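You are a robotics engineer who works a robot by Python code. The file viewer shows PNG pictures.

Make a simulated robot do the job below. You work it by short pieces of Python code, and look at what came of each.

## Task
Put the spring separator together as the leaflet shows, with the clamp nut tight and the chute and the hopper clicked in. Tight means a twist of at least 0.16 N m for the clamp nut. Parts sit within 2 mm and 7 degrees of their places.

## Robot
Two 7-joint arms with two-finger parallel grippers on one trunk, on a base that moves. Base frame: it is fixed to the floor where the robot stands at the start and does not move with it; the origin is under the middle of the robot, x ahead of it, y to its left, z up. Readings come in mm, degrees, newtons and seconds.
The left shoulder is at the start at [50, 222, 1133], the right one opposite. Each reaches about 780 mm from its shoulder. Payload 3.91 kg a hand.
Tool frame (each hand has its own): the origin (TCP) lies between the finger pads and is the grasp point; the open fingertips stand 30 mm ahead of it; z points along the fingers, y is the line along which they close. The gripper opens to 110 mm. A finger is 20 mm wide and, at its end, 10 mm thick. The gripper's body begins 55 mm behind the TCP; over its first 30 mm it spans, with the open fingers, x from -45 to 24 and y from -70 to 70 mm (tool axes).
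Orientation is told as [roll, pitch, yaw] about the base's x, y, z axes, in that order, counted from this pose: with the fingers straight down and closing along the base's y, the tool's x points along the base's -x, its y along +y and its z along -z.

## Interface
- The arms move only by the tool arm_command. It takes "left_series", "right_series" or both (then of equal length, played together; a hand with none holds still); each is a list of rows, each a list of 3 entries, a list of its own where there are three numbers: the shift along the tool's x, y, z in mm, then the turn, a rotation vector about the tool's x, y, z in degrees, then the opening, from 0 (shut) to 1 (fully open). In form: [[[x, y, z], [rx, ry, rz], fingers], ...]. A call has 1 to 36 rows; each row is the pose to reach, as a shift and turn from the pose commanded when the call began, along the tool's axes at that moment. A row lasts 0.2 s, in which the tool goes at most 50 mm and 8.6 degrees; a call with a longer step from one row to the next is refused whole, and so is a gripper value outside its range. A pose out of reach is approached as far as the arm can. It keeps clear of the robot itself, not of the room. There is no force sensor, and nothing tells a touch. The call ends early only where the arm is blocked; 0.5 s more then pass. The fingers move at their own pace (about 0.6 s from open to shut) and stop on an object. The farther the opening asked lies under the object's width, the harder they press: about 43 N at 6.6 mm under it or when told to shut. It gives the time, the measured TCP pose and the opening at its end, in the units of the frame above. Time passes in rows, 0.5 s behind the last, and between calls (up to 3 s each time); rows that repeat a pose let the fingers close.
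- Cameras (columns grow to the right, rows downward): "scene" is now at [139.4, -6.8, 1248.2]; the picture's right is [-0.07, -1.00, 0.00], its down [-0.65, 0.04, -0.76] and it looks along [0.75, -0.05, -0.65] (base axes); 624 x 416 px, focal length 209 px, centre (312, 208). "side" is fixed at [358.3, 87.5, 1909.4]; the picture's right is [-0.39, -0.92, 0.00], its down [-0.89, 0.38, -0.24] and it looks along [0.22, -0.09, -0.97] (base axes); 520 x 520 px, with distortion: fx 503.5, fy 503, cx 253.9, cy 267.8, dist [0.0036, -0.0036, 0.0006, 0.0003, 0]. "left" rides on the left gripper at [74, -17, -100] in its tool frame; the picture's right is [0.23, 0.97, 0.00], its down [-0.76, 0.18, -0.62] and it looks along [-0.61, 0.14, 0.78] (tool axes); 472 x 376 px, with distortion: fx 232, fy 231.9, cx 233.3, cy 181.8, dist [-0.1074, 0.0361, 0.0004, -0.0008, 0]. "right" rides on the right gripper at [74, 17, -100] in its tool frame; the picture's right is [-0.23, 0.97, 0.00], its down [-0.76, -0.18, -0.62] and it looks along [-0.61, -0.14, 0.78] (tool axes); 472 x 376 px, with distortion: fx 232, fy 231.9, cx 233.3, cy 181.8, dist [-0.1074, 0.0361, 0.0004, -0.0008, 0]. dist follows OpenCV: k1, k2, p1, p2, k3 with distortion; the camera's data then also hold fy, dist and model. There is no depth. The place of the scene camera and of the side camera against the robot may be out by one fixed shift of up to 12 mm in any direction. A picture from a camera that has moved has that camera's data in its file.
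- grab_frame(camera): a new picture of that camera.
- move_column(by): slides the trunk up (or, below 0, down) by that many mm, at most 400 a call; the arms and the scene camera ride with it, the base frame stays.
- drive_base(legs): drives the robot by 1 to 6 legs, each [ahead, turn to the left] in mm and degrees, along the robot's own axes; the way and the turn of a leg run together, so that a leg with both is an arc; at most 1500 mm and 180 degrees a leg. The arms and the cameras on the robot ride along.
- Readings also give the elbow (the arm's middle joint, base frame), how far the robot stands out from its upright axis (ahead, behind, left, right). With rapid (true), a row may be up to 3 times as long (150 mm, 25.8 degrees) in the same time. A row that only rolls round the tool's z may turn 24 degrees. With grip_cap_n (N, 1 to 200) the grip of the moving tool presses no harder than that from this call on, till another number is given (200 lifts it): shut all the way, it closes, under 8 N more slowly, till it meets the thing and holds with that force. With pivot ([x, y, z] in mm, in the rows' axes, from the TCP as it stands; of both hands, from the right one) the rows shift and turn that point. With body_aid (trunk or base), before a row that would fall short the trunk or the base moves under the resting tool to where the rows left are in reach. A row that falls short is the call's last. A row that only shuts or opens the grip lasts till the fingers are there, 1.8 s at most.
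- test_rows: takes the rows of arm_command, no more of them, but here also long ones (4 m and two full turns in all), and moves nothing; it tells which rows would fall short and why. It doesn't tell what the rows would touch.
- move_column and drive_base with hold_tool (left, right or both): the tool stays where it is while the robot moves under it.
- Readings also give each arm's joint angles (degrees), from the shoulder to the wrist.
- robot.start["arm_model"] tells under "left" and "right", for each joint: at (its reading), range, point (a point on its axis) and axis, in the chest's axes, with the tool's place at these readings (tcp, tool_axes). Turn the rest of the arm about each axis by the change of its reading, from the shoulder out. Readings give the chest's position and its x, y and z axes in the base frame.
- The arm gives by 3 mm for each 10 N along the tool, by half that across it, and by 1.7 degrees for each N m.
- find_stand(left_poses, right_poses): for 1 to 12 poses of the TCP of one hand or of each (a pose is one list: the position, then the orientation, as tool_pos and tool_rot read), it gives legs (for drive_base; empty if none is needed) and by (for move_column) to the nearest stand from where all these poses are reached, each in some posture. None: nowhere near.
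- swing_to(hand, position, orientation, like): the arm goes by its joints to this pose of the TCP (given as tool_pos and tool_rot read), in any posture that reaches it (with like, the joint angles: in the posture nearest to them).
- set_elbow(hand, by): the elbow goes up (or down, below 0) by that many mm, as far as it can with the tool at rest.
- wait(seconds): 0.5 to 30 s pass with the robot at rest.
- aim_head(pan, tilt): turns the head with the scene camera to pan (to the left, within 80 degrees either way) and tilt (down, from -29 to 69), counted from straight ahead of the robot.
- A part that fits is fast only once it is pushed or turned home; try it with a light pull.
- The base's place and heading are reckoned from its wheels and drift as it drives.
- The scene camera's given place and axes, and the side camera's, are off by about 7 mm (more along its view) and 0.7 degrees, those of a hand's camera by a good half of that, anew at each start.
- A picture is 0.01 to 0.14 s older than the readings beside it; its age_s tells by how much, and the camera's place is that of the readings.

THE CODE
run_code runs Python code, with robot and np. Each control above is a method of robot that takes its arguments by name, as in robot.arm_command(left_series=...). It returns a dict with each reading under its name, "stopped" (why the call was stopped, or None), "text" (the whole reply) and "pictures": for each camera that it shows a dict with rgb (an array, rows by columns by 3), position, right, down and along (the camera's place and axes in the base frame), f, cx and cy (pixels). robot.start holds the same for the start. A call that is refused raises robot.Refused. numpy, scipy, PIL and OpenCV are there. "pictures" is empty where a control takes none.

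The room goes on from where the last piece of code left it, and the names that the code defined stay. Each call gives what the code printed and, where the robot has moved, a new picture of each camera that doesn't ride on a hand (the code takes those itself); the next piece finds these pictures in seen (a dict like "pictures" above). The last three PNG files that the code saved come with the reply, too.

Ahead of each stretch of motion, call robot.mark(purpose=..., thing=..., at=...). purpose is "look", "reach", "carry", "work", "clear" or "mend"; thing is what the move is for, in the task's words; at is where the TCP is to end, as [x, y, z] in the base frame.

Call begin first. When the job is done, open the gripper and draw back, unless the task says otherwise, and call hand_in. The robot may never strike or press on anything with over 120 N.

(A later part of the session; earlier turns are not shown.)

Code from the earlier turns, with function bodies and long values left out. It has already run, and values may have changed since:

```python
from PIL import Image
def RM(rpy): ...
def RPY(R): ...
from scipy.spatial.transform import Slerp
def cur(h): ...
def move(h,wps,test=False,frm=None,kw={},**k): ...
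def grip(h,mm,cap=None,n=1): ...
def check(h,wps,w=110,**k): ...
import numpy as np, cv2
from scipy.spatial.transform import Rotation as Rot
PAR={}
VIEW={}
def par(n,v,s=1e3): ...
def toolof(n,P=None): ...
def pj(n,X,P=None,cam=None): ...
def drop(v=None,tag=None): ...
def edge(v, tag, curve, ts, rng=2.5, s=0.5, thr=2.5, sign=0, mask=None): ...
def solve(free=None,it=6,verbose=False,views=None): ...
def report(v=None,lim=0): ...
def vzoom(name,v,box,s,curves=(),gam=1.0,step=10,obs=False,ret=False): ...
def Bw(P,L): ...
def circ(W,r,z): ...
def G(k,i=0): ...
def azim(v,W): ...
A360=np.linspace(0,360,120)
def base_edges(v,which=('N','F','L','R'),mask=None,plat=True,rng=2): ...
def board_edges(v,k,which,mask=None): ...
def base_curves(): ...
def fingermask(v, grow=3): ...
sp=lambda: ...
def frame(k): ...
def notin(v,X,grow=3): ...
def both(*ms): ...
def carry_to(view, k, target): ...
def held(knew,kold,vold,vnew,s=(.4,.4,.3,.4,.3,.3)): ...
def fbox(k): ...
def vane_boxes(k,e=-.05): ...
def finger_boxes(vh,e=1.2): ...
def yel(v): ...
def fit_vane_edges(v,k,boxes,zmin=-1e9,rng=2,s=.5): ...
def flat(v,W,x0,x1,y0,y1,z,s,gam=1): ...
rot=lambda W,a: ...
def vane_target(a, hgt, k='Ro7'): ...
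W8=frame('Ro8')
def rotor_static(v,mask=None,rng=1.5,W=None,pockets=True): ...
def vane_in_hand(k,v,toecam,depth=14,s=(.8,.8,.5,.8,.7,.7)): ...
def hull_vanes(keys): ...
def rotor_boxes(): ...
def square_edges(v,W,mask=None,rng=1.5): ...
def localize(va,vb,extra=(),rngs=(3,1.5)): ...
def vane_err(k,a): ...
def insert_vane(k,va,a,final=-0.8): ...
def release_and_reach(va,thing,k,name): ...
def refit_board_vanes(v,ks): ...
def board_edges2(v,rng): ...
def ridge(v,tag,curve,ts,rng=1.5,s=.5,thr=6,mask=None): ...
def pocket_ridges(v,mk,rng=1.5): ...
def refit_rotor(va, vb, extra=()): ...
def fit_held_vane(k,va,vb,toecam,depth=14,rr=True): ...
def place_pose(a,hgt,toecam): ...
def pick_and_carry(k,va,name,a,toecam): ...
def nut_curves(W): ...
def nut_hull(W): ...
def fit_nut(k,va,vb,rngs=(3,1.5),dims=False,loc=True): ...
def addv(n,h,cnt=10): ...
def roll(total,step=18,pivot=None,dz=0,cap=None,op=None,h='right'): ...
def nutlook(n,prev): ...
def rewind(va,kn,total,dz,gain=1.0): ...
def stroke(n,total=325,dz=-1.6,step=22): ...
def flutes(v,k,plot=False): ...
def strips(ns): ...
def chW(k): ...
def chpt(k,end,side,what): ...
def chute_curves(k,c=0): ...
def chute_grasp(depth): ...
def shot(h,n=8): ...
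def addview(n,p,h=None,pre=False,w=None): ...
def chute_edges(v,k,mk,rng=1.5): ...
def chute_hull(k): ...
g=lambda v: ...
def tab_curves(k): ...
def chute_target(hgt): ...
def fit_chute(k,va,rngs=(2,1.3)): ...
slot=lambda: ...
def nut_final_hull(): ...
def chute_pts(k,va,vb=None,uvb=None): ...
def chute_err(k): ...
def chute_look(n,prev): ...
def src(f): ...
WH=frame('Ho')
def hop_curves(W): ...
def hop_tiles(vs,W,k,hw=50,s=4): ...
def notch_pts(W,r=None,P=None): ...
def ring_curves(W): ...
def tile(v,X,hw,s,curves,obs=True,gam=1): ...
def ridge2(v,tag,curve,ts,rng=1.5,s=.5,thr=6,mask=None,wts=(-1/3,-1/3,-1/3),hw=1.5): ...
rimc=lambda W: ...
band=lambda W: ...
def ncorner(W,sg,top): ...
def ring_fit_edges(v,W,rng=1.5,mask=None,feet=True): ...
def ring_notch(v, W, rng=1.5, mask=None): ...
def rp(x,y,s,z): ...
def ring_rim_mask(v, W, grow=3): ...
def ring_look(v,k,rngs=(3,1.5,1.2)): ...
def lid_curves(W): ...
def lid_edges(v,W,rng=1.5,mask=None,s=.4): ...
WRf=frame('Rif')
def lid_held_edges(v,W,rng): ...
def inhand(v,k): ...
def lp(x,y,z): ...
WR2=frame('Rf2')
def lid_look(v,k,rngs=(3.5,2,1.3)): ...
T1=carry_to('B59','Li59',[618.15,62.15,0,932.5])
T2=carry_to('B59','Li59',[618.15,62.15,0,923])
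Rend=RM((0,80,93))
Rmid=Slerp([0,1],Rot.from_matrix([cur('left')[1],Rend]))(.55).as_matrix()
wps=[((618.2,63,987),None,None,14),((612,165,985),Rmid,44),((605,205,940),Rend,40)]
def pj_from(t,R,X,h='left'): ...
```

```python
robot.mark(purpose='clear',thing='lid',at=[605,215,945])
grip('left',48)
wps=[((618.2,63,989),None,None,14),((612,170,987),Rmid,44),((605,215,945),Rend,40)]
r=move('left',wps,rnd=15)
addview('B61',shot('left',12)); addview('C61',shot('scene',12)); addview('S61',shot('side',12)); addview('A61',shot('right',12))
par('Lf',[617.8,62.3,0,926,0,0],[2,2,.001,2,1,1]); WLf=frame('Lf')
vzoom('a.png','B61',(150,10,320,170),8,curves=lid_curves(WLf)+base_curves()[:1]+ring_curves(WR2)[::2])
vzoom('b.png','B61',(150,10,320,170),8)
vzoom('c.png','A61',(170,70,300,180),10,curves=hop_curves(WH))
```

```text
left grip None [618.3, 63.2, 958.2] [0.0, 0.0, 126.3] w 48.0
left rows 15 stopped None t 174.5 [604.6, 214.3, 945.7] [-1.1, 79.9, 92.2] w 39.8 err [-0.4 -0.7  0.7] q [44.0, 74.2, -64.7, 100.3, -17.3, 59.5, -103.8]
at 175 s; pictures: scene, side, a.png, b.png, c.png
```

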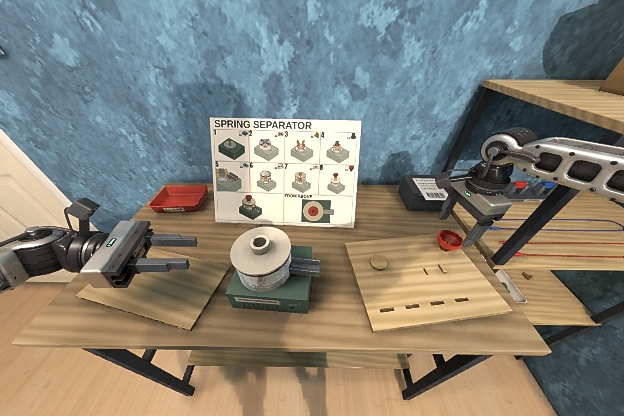

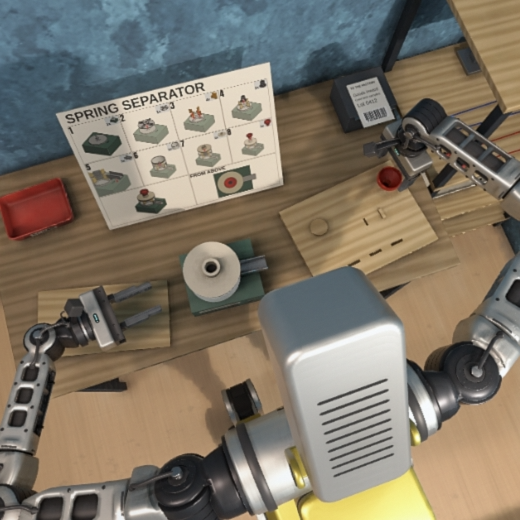

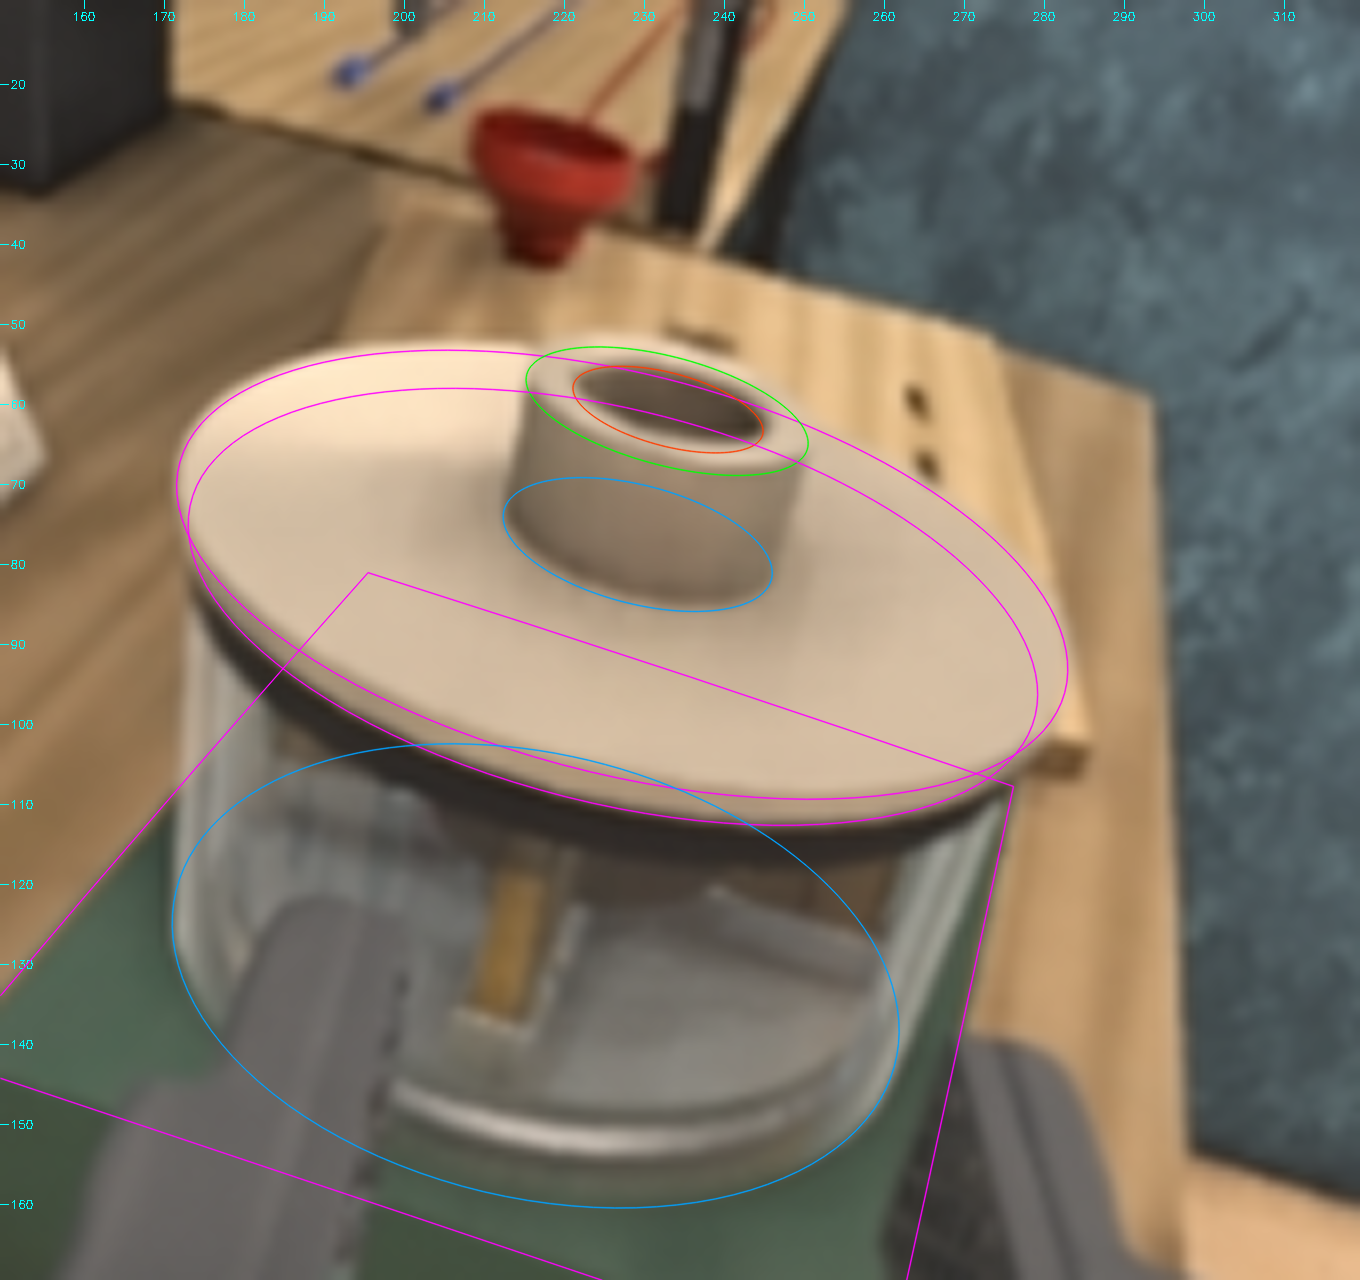

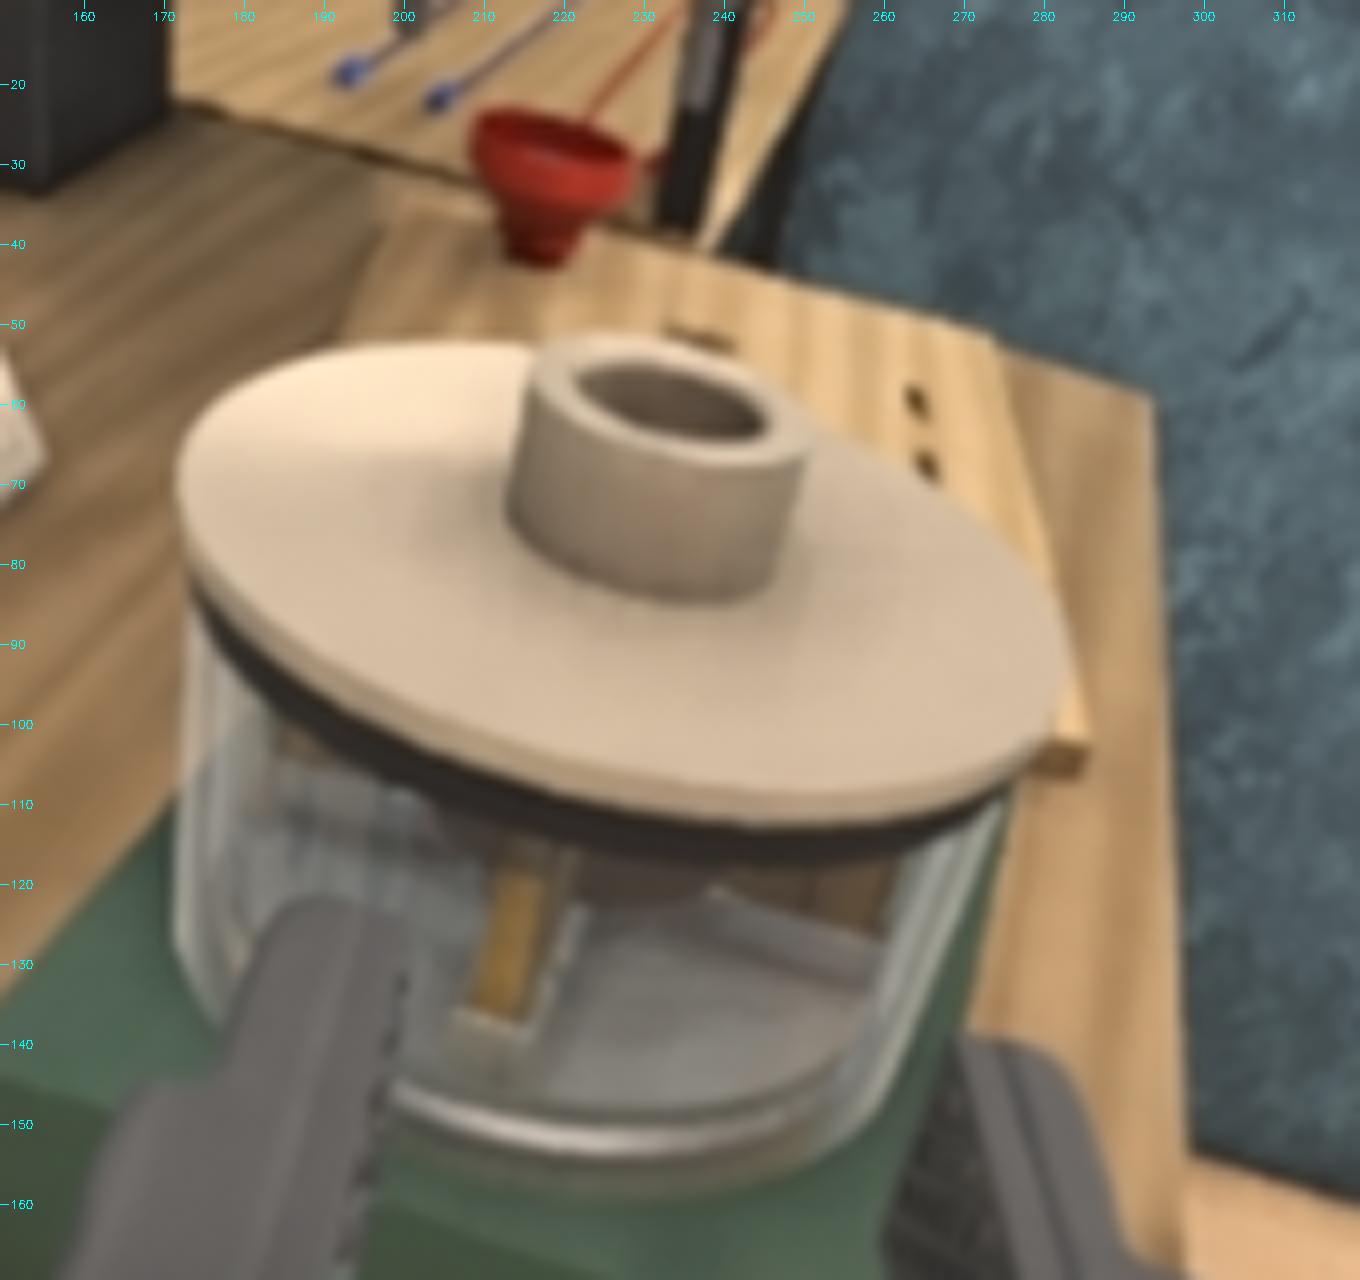

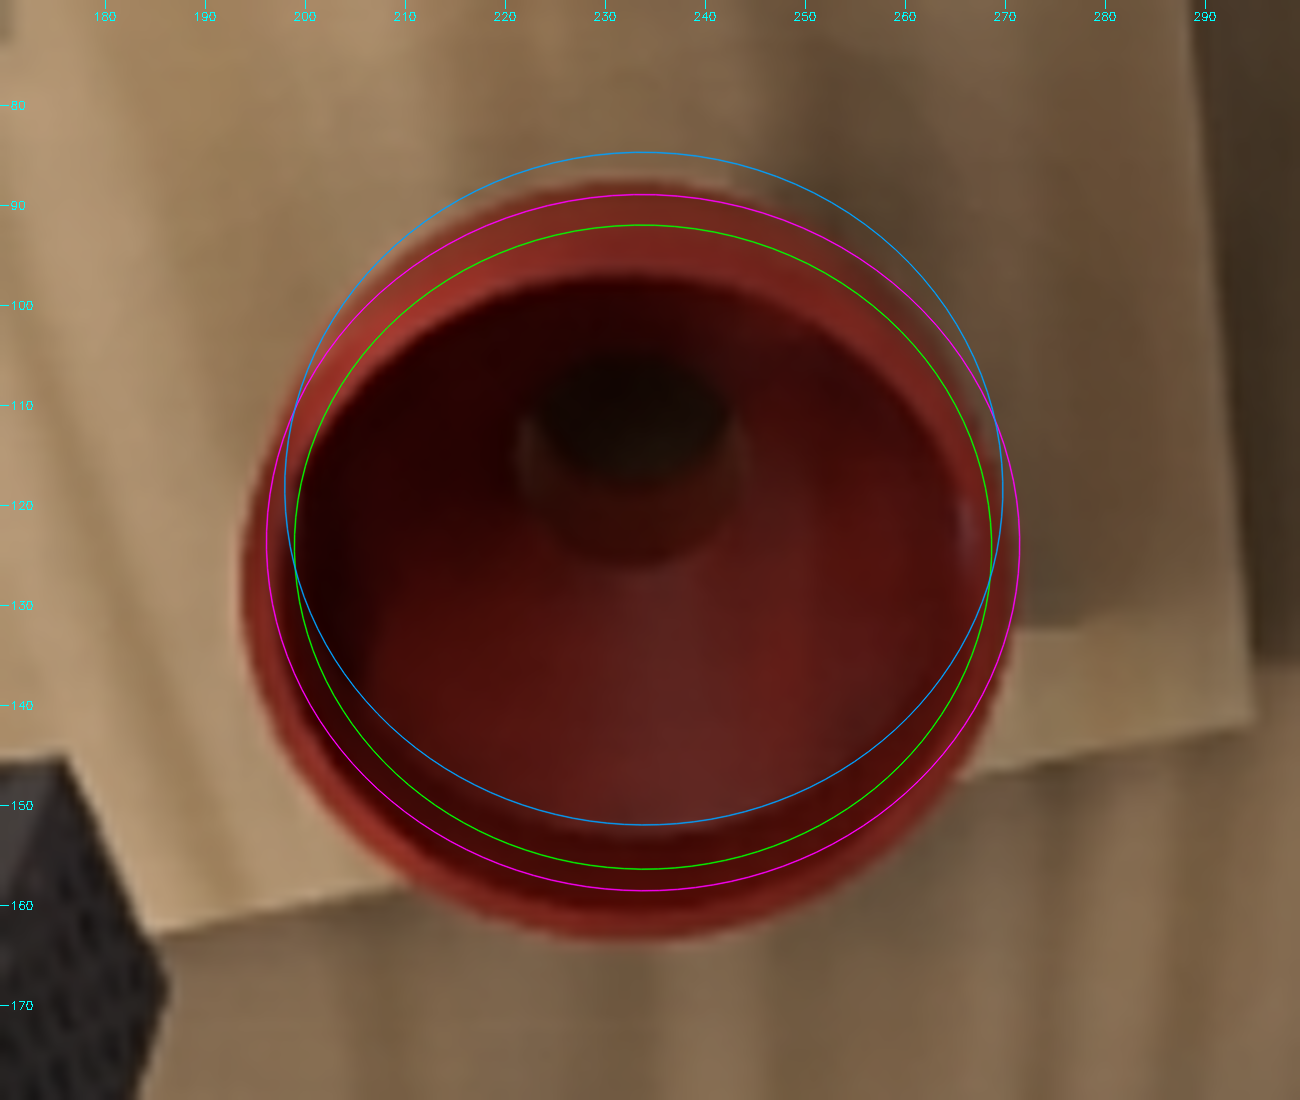

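```python
PAR['Ho'][:4]=[681.3,-395.5,0,850.5]; PAR['Hd'][:]=[28,25.5,10]
def hop_edges(v,W,rng=1.5,mask=None,s=.4):
    mk=mask
    if v[0] in 'AB': mk=fingermask(v,2) if mask is None else both(fingermask(v,2),mask)
    a=azim(v,W)
    edge(v,'hOut',circ(W,G('Hd',0),0),a+180+np.linspace(-95,95,36),rng=rng,mask=mk,s=s)
    edge(v,'hIn',circ(W,G('Hd',1),0),a+np.linspace(-180,180,48,endpoint=False),rng=min(rng,1.5),mask=mk,s=s)
    edge(v,'hBand',circ(W,G('Hd',0),lambda P:-P['Hd'][2]),a+np.r_[np.linspace(-60,-30,7),np.linspace(30,60,7)] if v!='A61' else a+np.linspace(-50,50,16),rng=rng,mask=mk,s=s)
for rng in(2.5,1.5,1.2):
    for v in('A61','A18','A2','A21','A43'): hop_edges(v,WH,rng)
    hop_edges('C61',WH,1.,s=.8); drop('C61','hIn')
    board_edges('A61','KR','FR',mask=both(fingermask('A61'),notin('A61',[circ(WH,30,0)(PAR,A360)])))
    solve(free=['Ho','Hd','v_A61'],it=4);print(PAR['Ho'].round(2),PAR['Hd'].round(2),PAR['v_A61'].round(2))
report('A61')
T=hop_tiles(['A61','A18','A2','A21','A43','C61'],WH,'Ho',50,5)
Image.fromarray(np.vstack([np.hstack(T[:3]),np.hstack(T[3:])])).save('a.png')
# lid in place
def side_static(v,rngs=(2,1.3),mask=None,free=()):
    for rng in rngs:
        mk=fingermask(v) if mask is None else both(fingermask(v),mask)
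        base_edges(v,'NFL',plat=False,mask=both(mk,notin(v,[np.vstack([circ(WLf,59,0)(PAR,A360),circ(WR2,57,-61)(PAR,A360)])],2)),rng=rng)
        a=azim(v,WLf)
        edge(v,'lDisc',circ(WLf,G('Ld',0),0),a+np.r_[np.linspace(-150,-95,14),np.linspace(-70,70,24),np.linspace(95,150,14)],rng=rng,mask=mk,s=.4,thr=1.5)
        edge(v,'lHubB',circ(WLf,G('Ld',1),0),a+np.linspace(-60,60,14),rng=rng,mask=mk,s=.6)
        edge(v,'lHubT',circ(WLf,G('Ld',1),G('Ld',2)),a+np.linspace(-60,60,14),rng=rng,mask=mk,s=.5)
        edge(v,'lHole',circ(WLf,G('Ld',3),G('Ld',2)),a+np.linspace(0,360,24,endpoint=False),rng=rng,mask=mk,s=.5)
        edge(v,'lUnder',circ(WLf,G('Ld',0),lambda P:-P['Ld'][4]),a+np.linspace(-60,60,24),rng=rng,mask=mk,s=.4)
        edge(v,'foot',circ(WR2,G('Rid',0),lambda P:-P['Rid'][2]),a+np.r_[np.linspace(-85,-60,6),np.linspace(-20,75,16)],rng=rng,mask=mk,s=.5)
        solve(free=['v_'+v]+list(free),it=3)
for v in('C61','S61'):
    base_edges(v,'NFLR',plat=False,mask=notin(v,[np.vstack([circ(WLf,59,0)(PAR,A360),circ(WR2,58,-61)(PAR,A360)])]+chute_hull('Ch49'),2),rng=1.5)
    lid_edges(v,WLf,1.3,s=.7)
side_static('B61',free=['Lf','Ld','v_C61','v_S61'])
print(PAR['Lf'].round(2),PAR['Ld'].round(2),PAR['v_B61'].round(2));report('B61')
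vzoom('b.png','B61',(120,10,320,190),7,curves=lid_curves(WLf)+base_curves()[:1]+ring_curves(WR2)[2:3],obs=True)
```

```text
[ 679.83 -394.12    0.    851.08    0.04   -0.12] [27.67 25.26 12.16] [-0.58  0.58 -0.55 -0.04  0.06  0.05]
[ 679.78 -394.05   -0.    851.07    0.03   -0.01] [27.76 25.25 12.09] [-0.59  0.71 -0.45 -0.03  0.07  0.07]
[ 679.79 -394.05    0.    851.07    0.01   -0.02] [27.76 25.25 12.1 ] [-0.59  0.71 -0.45 -0.04  0.06  0.06]
A61 hOut 36 mean -0.06 rms 0.11
A61 hIn 46 mean 0.05 rms 0.18
A61 hBand 16 mean 0.03 rms 0.13
A61 eKRF 14 mean 0.09 rms 0.16
A61 eKRR 13 mean 0.17 rms 0.19
[617.91  62.76  -0.   927.07   0.07  -0.03] [58.16 17.65 17.43 11.94  4.31] [ 0.25  0.12 -0.17 -0.01 -0.01  0.01]
B61 eBF 11 mean -0.02 rms 0.10
B61 eBL 15 mean -0.04 rms 0.13
B61 lDisc 47 mean -0.07 rms 0.21
B61 lHubB 14 mean -0.31 rms 0.33
B61 lHubT 14 mean 0.18 rms 0.19
B61 lHole 24 mean 0.32 rms 0.37
B61 lUnder 23 mean 0.05 rms 0.26
B61 foot 12 mean -0.01 rms 0.39
at 175 s; pictures: a.png, b.png
```

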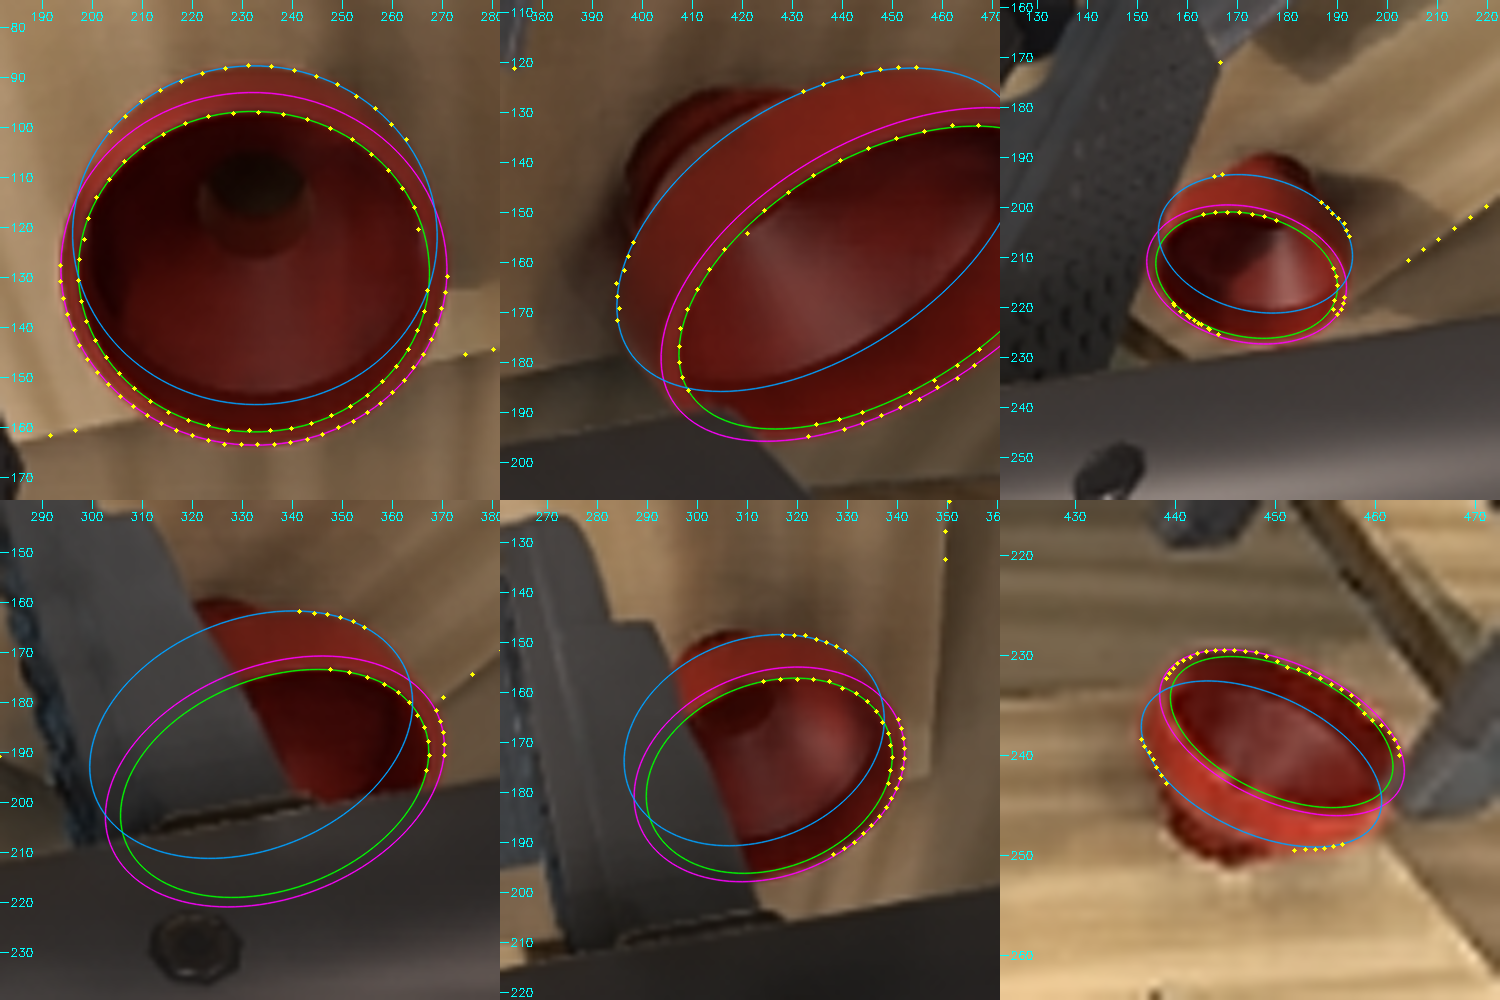

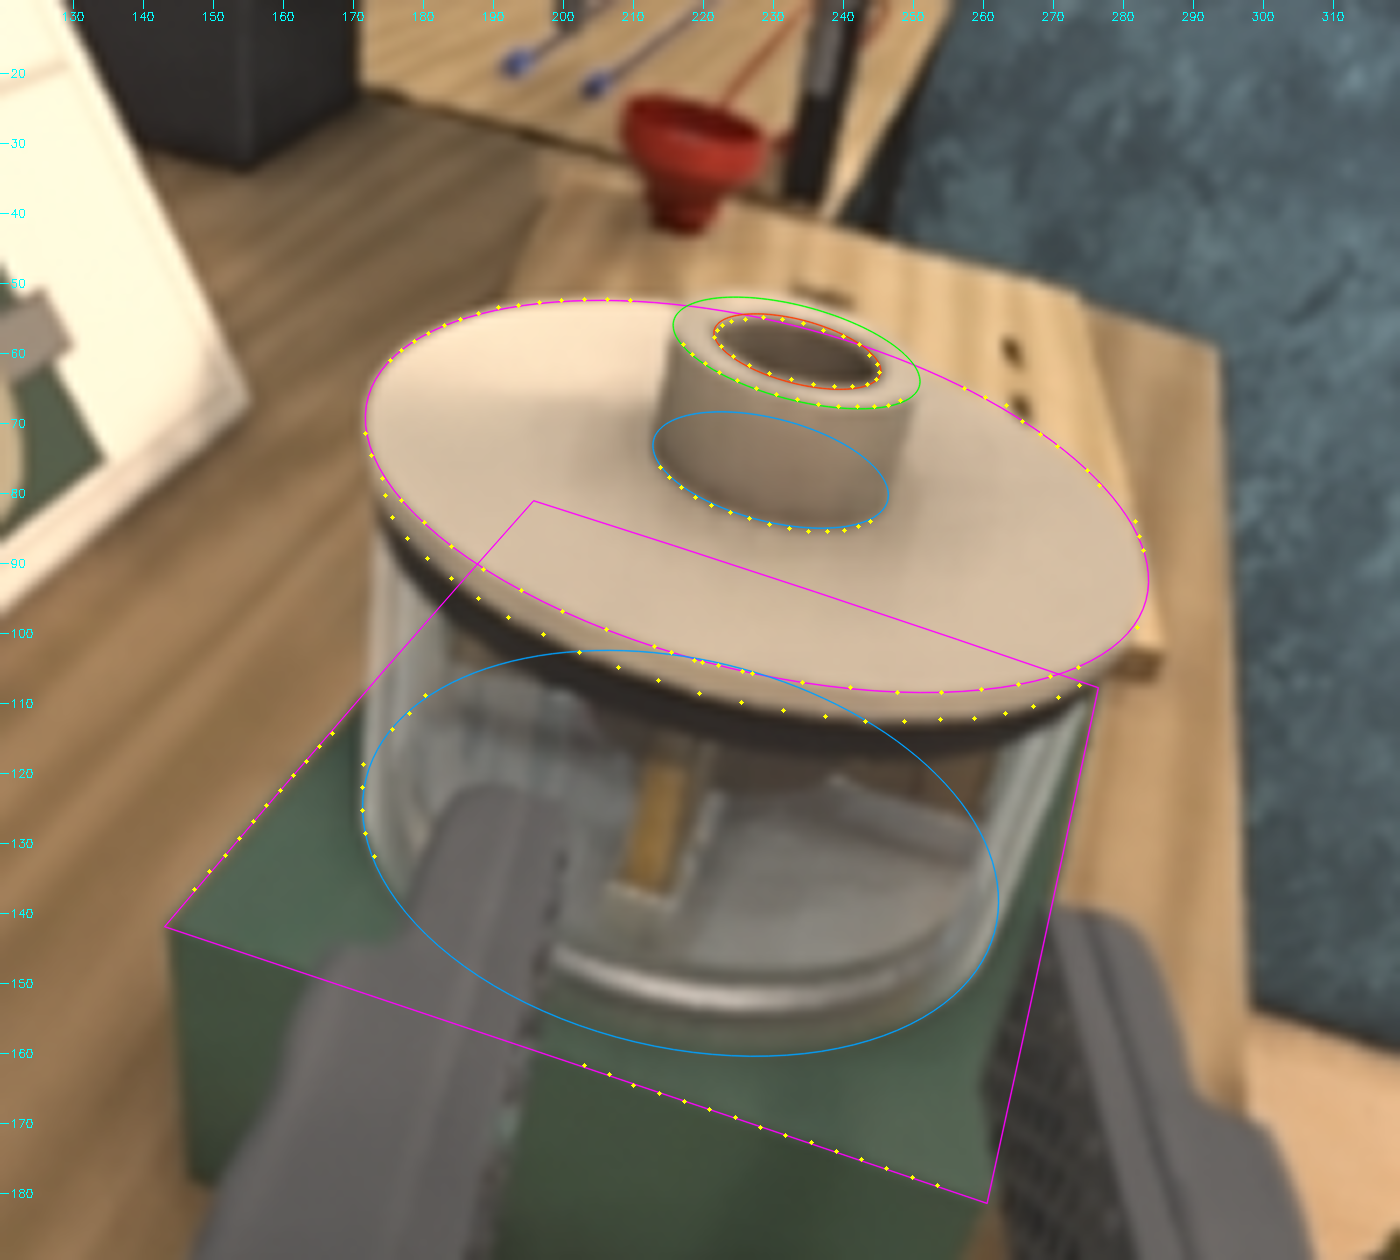

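```python
drop('B61','foot')
solve(free=['v_B61','Lf'],it=3); print(PAR['Lf'].round(2),PAR['v_B61'].round(2))
im=VIEW['B61']['f'][120:175,165:275]
im=np.clip((im-40)/(150-40),0,1)*255
im=cv2.resize(im.astype(np.uint8),None,fx=14,fy=14,interpolation=cv2.INTER_CUBIC).copy()
im2=im.copy()
a=azim('B61',WR2)
for X,c in[(circ(WR2,56.2,-61)(PAR,a+np.linspace(-90,90,60)),(0,160,255)),(circ(Bw,51,0)(PAR,azim('B61',Bw)+np.linspace(-90,90,60)),(255,0,255)),(circ(Bw,49.7,6.17)(PAR,azim('B61',Bw)+np.linspace(-90,90,60)),(0,255,0)),(circ(W8,49.4,0)(PAR,azim('B61',W8)+np.linspace(-90,90,60)),(255,255,0))]:
    q=(pj('B61',X)-[165,120]+.5)*14-.5; cv2.polylines(im2,[(q*16).astype(np.int32)],False,c,1,cv2.LINE_AA,4)
Image.fromarray(np.vstack([im,im2])).save('a.png')
```

```text
[617.95  62.77  -0.   927.01   0.1   -0.03] [ 0.29  0.06 -0.22  0.01 -0.01  0.02]
at 175 s; pictures: a.png
```

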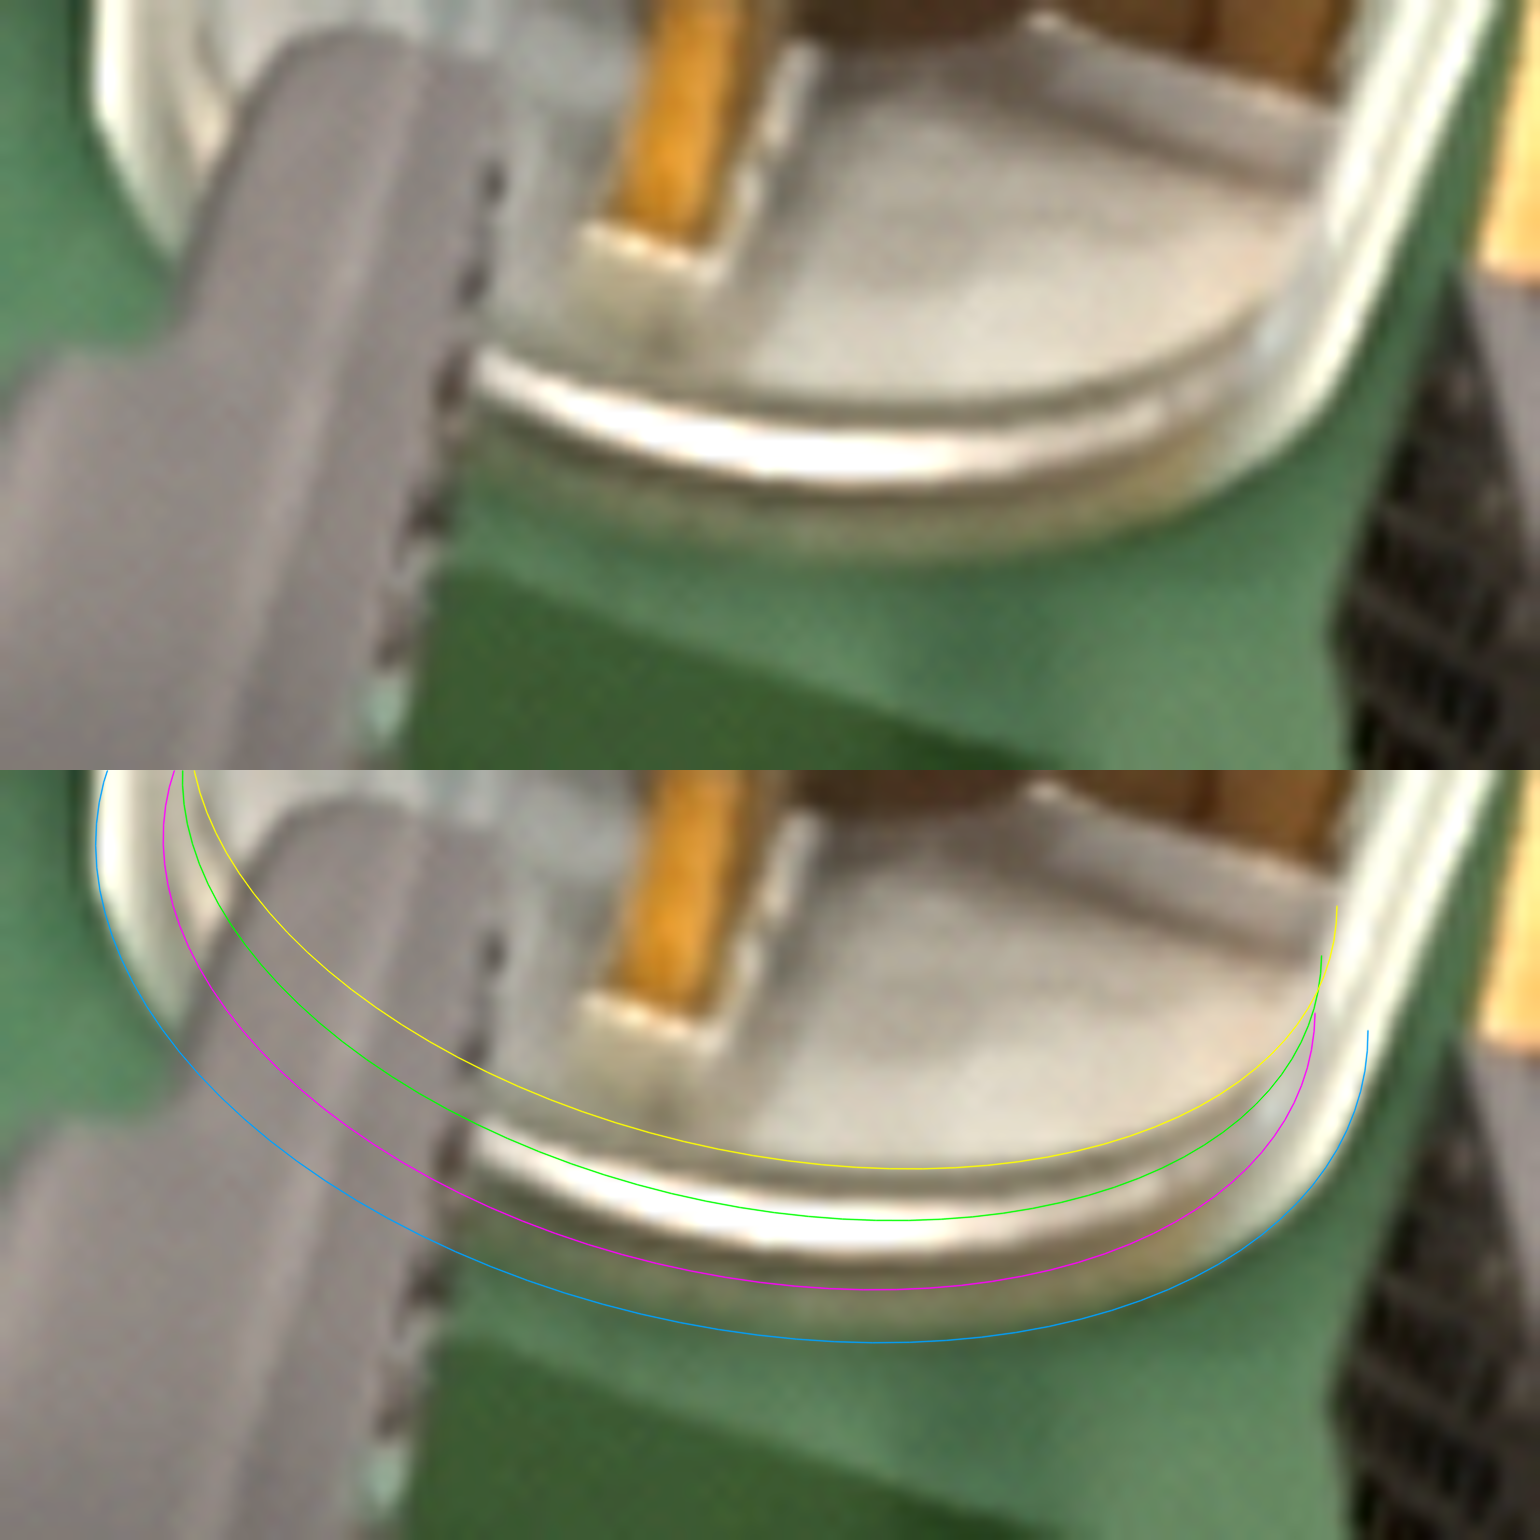

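```python
t,R=toolof('A61');print(t.round(2),RPY(R).round(2))
pg=np.array([PAR['Ho'][0],PAR['Ho'][1],PAR['Ho'][3]+12])
robot.mark(purpose='reach',thing='hopper',at=[float(x) for x in pg.round(1)])
r=move('right',[(pg+[0,0,22],(0,0,-86),74,12),(pg,(0,0,-86),68,12)],frm=(t,R))
grip('right',0,43)
addview('A62',shot('right',12))
par('Ho62',PAR['Ho'].copy(),[2,2,.001,.5,1.5,1.5]); W62=frame('Ho62')
vzoom('a.png','A62',(160,90,310,220),9,curves=hop_curves(W62),gam=.7)
```

```text
[ 684.98 -394.68  901.27] [ -0.     0.04 -86.07]
right rows 5 stopped None t 176.3 [680.0, -393.7, 865.1] [0.0, 0.1, -86.0] w 68.2 err [0.2 0.3 2. ] q [84.7, 63.7, -97.3, 85.6, -91.3, 77.9, -71.7]
right grip None [680.0, -393.7, 865.3] [-0.2, 0.1, -85.8] w 52.7
at 177 s; pictures: scene, side, a.png
```

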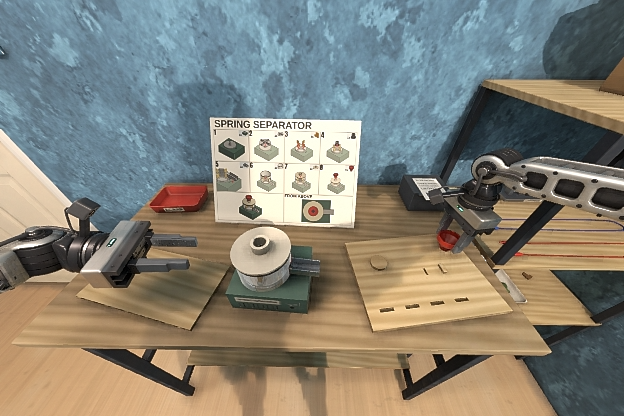

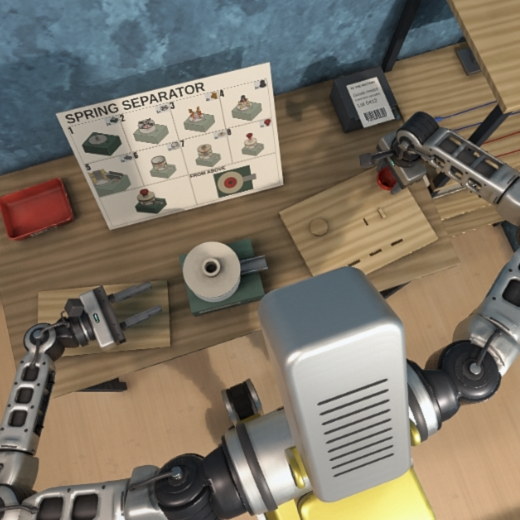

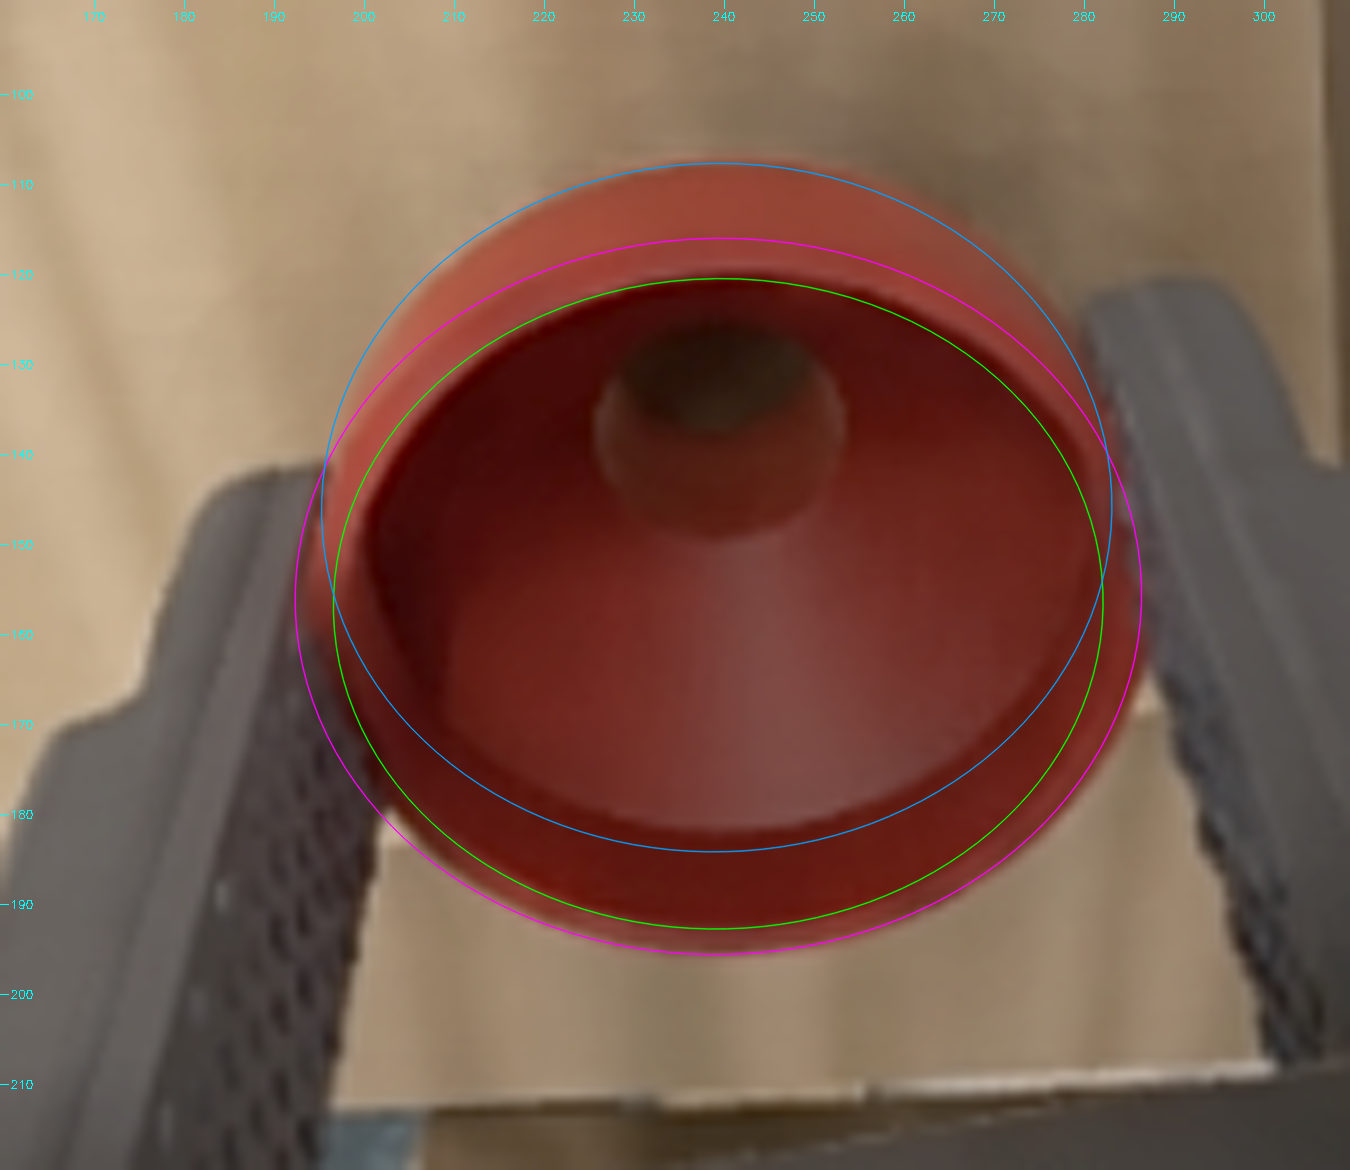

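```python
par('Hs',[9.3,28,48],[2,8,10])
def hop_inner(W): return [(circ(W,G('Hs',0),lambda P:-P['Hs'][1])(PAR,A360),2),(circ(W,G('Hs',0),lambda P:-P['Hs'][2])(PAR,A360),2)]
def hop_held_edges(v,W,rng=1.5,inner=True):
    mk=fingermask(v,1);a=azim(v,W)
    edge(v,'hOut',circ(W,G('Hd',0),0),a+180+np.linspace(-65,65,26),rng=rng,mask=mk,s=.4)
    edge(v,'hIn',circ(W,G('Hd',1),0),a+np.r_[np.linspace(-70,70,24),np.linspace(130,230,16)],rng=min(rng,1.3),mask=mk,s=.4)
    edge(v,'hBand',circ(W,G('Hd',0),lambda P:-P['Hd'][2]),a+np.linspace(-55,55,18),rng=rng,mask=mk,s=.4)
    if inner:
        edge(v,'hThroat',circ(W,G('Hs',0),lambda P:-P['Hs'][1]),a+180+np.linspace(-100,100,20),rng=rng,s=.4,thr=1.5)
        edge(v,'hEnd',circ(W,G('Hs',0),lambda P:-P['Hs'][2]),a+180+np.linspace(-40,40,10),rng=rng,s=.5,thr=1.)
def fitz(v,W,uv,r):
    a=azim(v,W);zs=np.arange(10,70,.5)
    d=[np.abs(pj(v,circ(W,r,-z)(PAR,np.array([a+180.])))[0][1]-uv) for z in zs];return zs[np.argmin(d)]
print(fitz('A62',W62,149.7,9.3),fitz('A62',W62,137.5,9.3),fitz('A61',WH,126.3,9.3),fitz('A61',WH,118,9.3))
PAR['Hs'][1]=fitz('A62',W62,149.7,9.3);PAR['Hs'][2]=fitz('A62',W62,137.5,9.3)
for rng in(2,1.3):
    hop_held_edges('A62',W62,rng); hop_held_edges('A61',WH,rng)
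    board_edges('A62','KR','FR',mask=both(fingermask('A62'),notin('A62',[circ(W62,30,0)(PAR,A360)])))
    solve(free=['Ho62','Ho','Hs','Hd','v_A62','v_A61'],it=4);print(PAR['Ho62'].round(2),PAR['Ho'].round(2),PAR['Hs'].round(2),PAR['Hd'].round(2),PAR['v_A62'].round(2))
report('A62');print(inhand('A62','Ho62'))
vzoom('a.png','A62',(160,90,310,220),9,curves=hop_curves(W62)+hop_inner(W62),gam=.7,obs=True)
```

```text
28.5 47.0 29.0 46.5
[ 681.18 -394.02   -0.    851.21   -0.07    1.25] [ 679.78 -394.05    0.    851.08   -0.02    0.03] [ 9.58 29.28 46.7 ] [27.76 25.26 12.07] [ 0.29 -0.08 -0.04  0.   -0.01 -0.01]
[ 681.19 -393.99   -0.    851.2    -0.12    1.28] [ 679.78 -394.05    0.    851.08   -0.02    0.03] [ 9.57 29.3  46.72] [27.76 25.27 12.08] [ 0.3  -0.06 -0.05  0.   -0.01 -0.01]
A62 hOut 24 mean 0.01 rms 0.06
A62 hIn 35 mean -0.05 rms 0.10
A62 hBand 17 mean 0.02 rms 0.10
A62 hThroat 20 mean -0.07 rms 0.29
A62 hEnd 10 mean 0.20 rms 0.51
A62 eKRF 10 mean -0.01 rms 0.15
A62 eKRR 12 mean 0.01 rms 0.10
(array([-0.53,  0.31, 12.68]), array([0.18, 1.16]))
at 177 s; pictures: a.png
```

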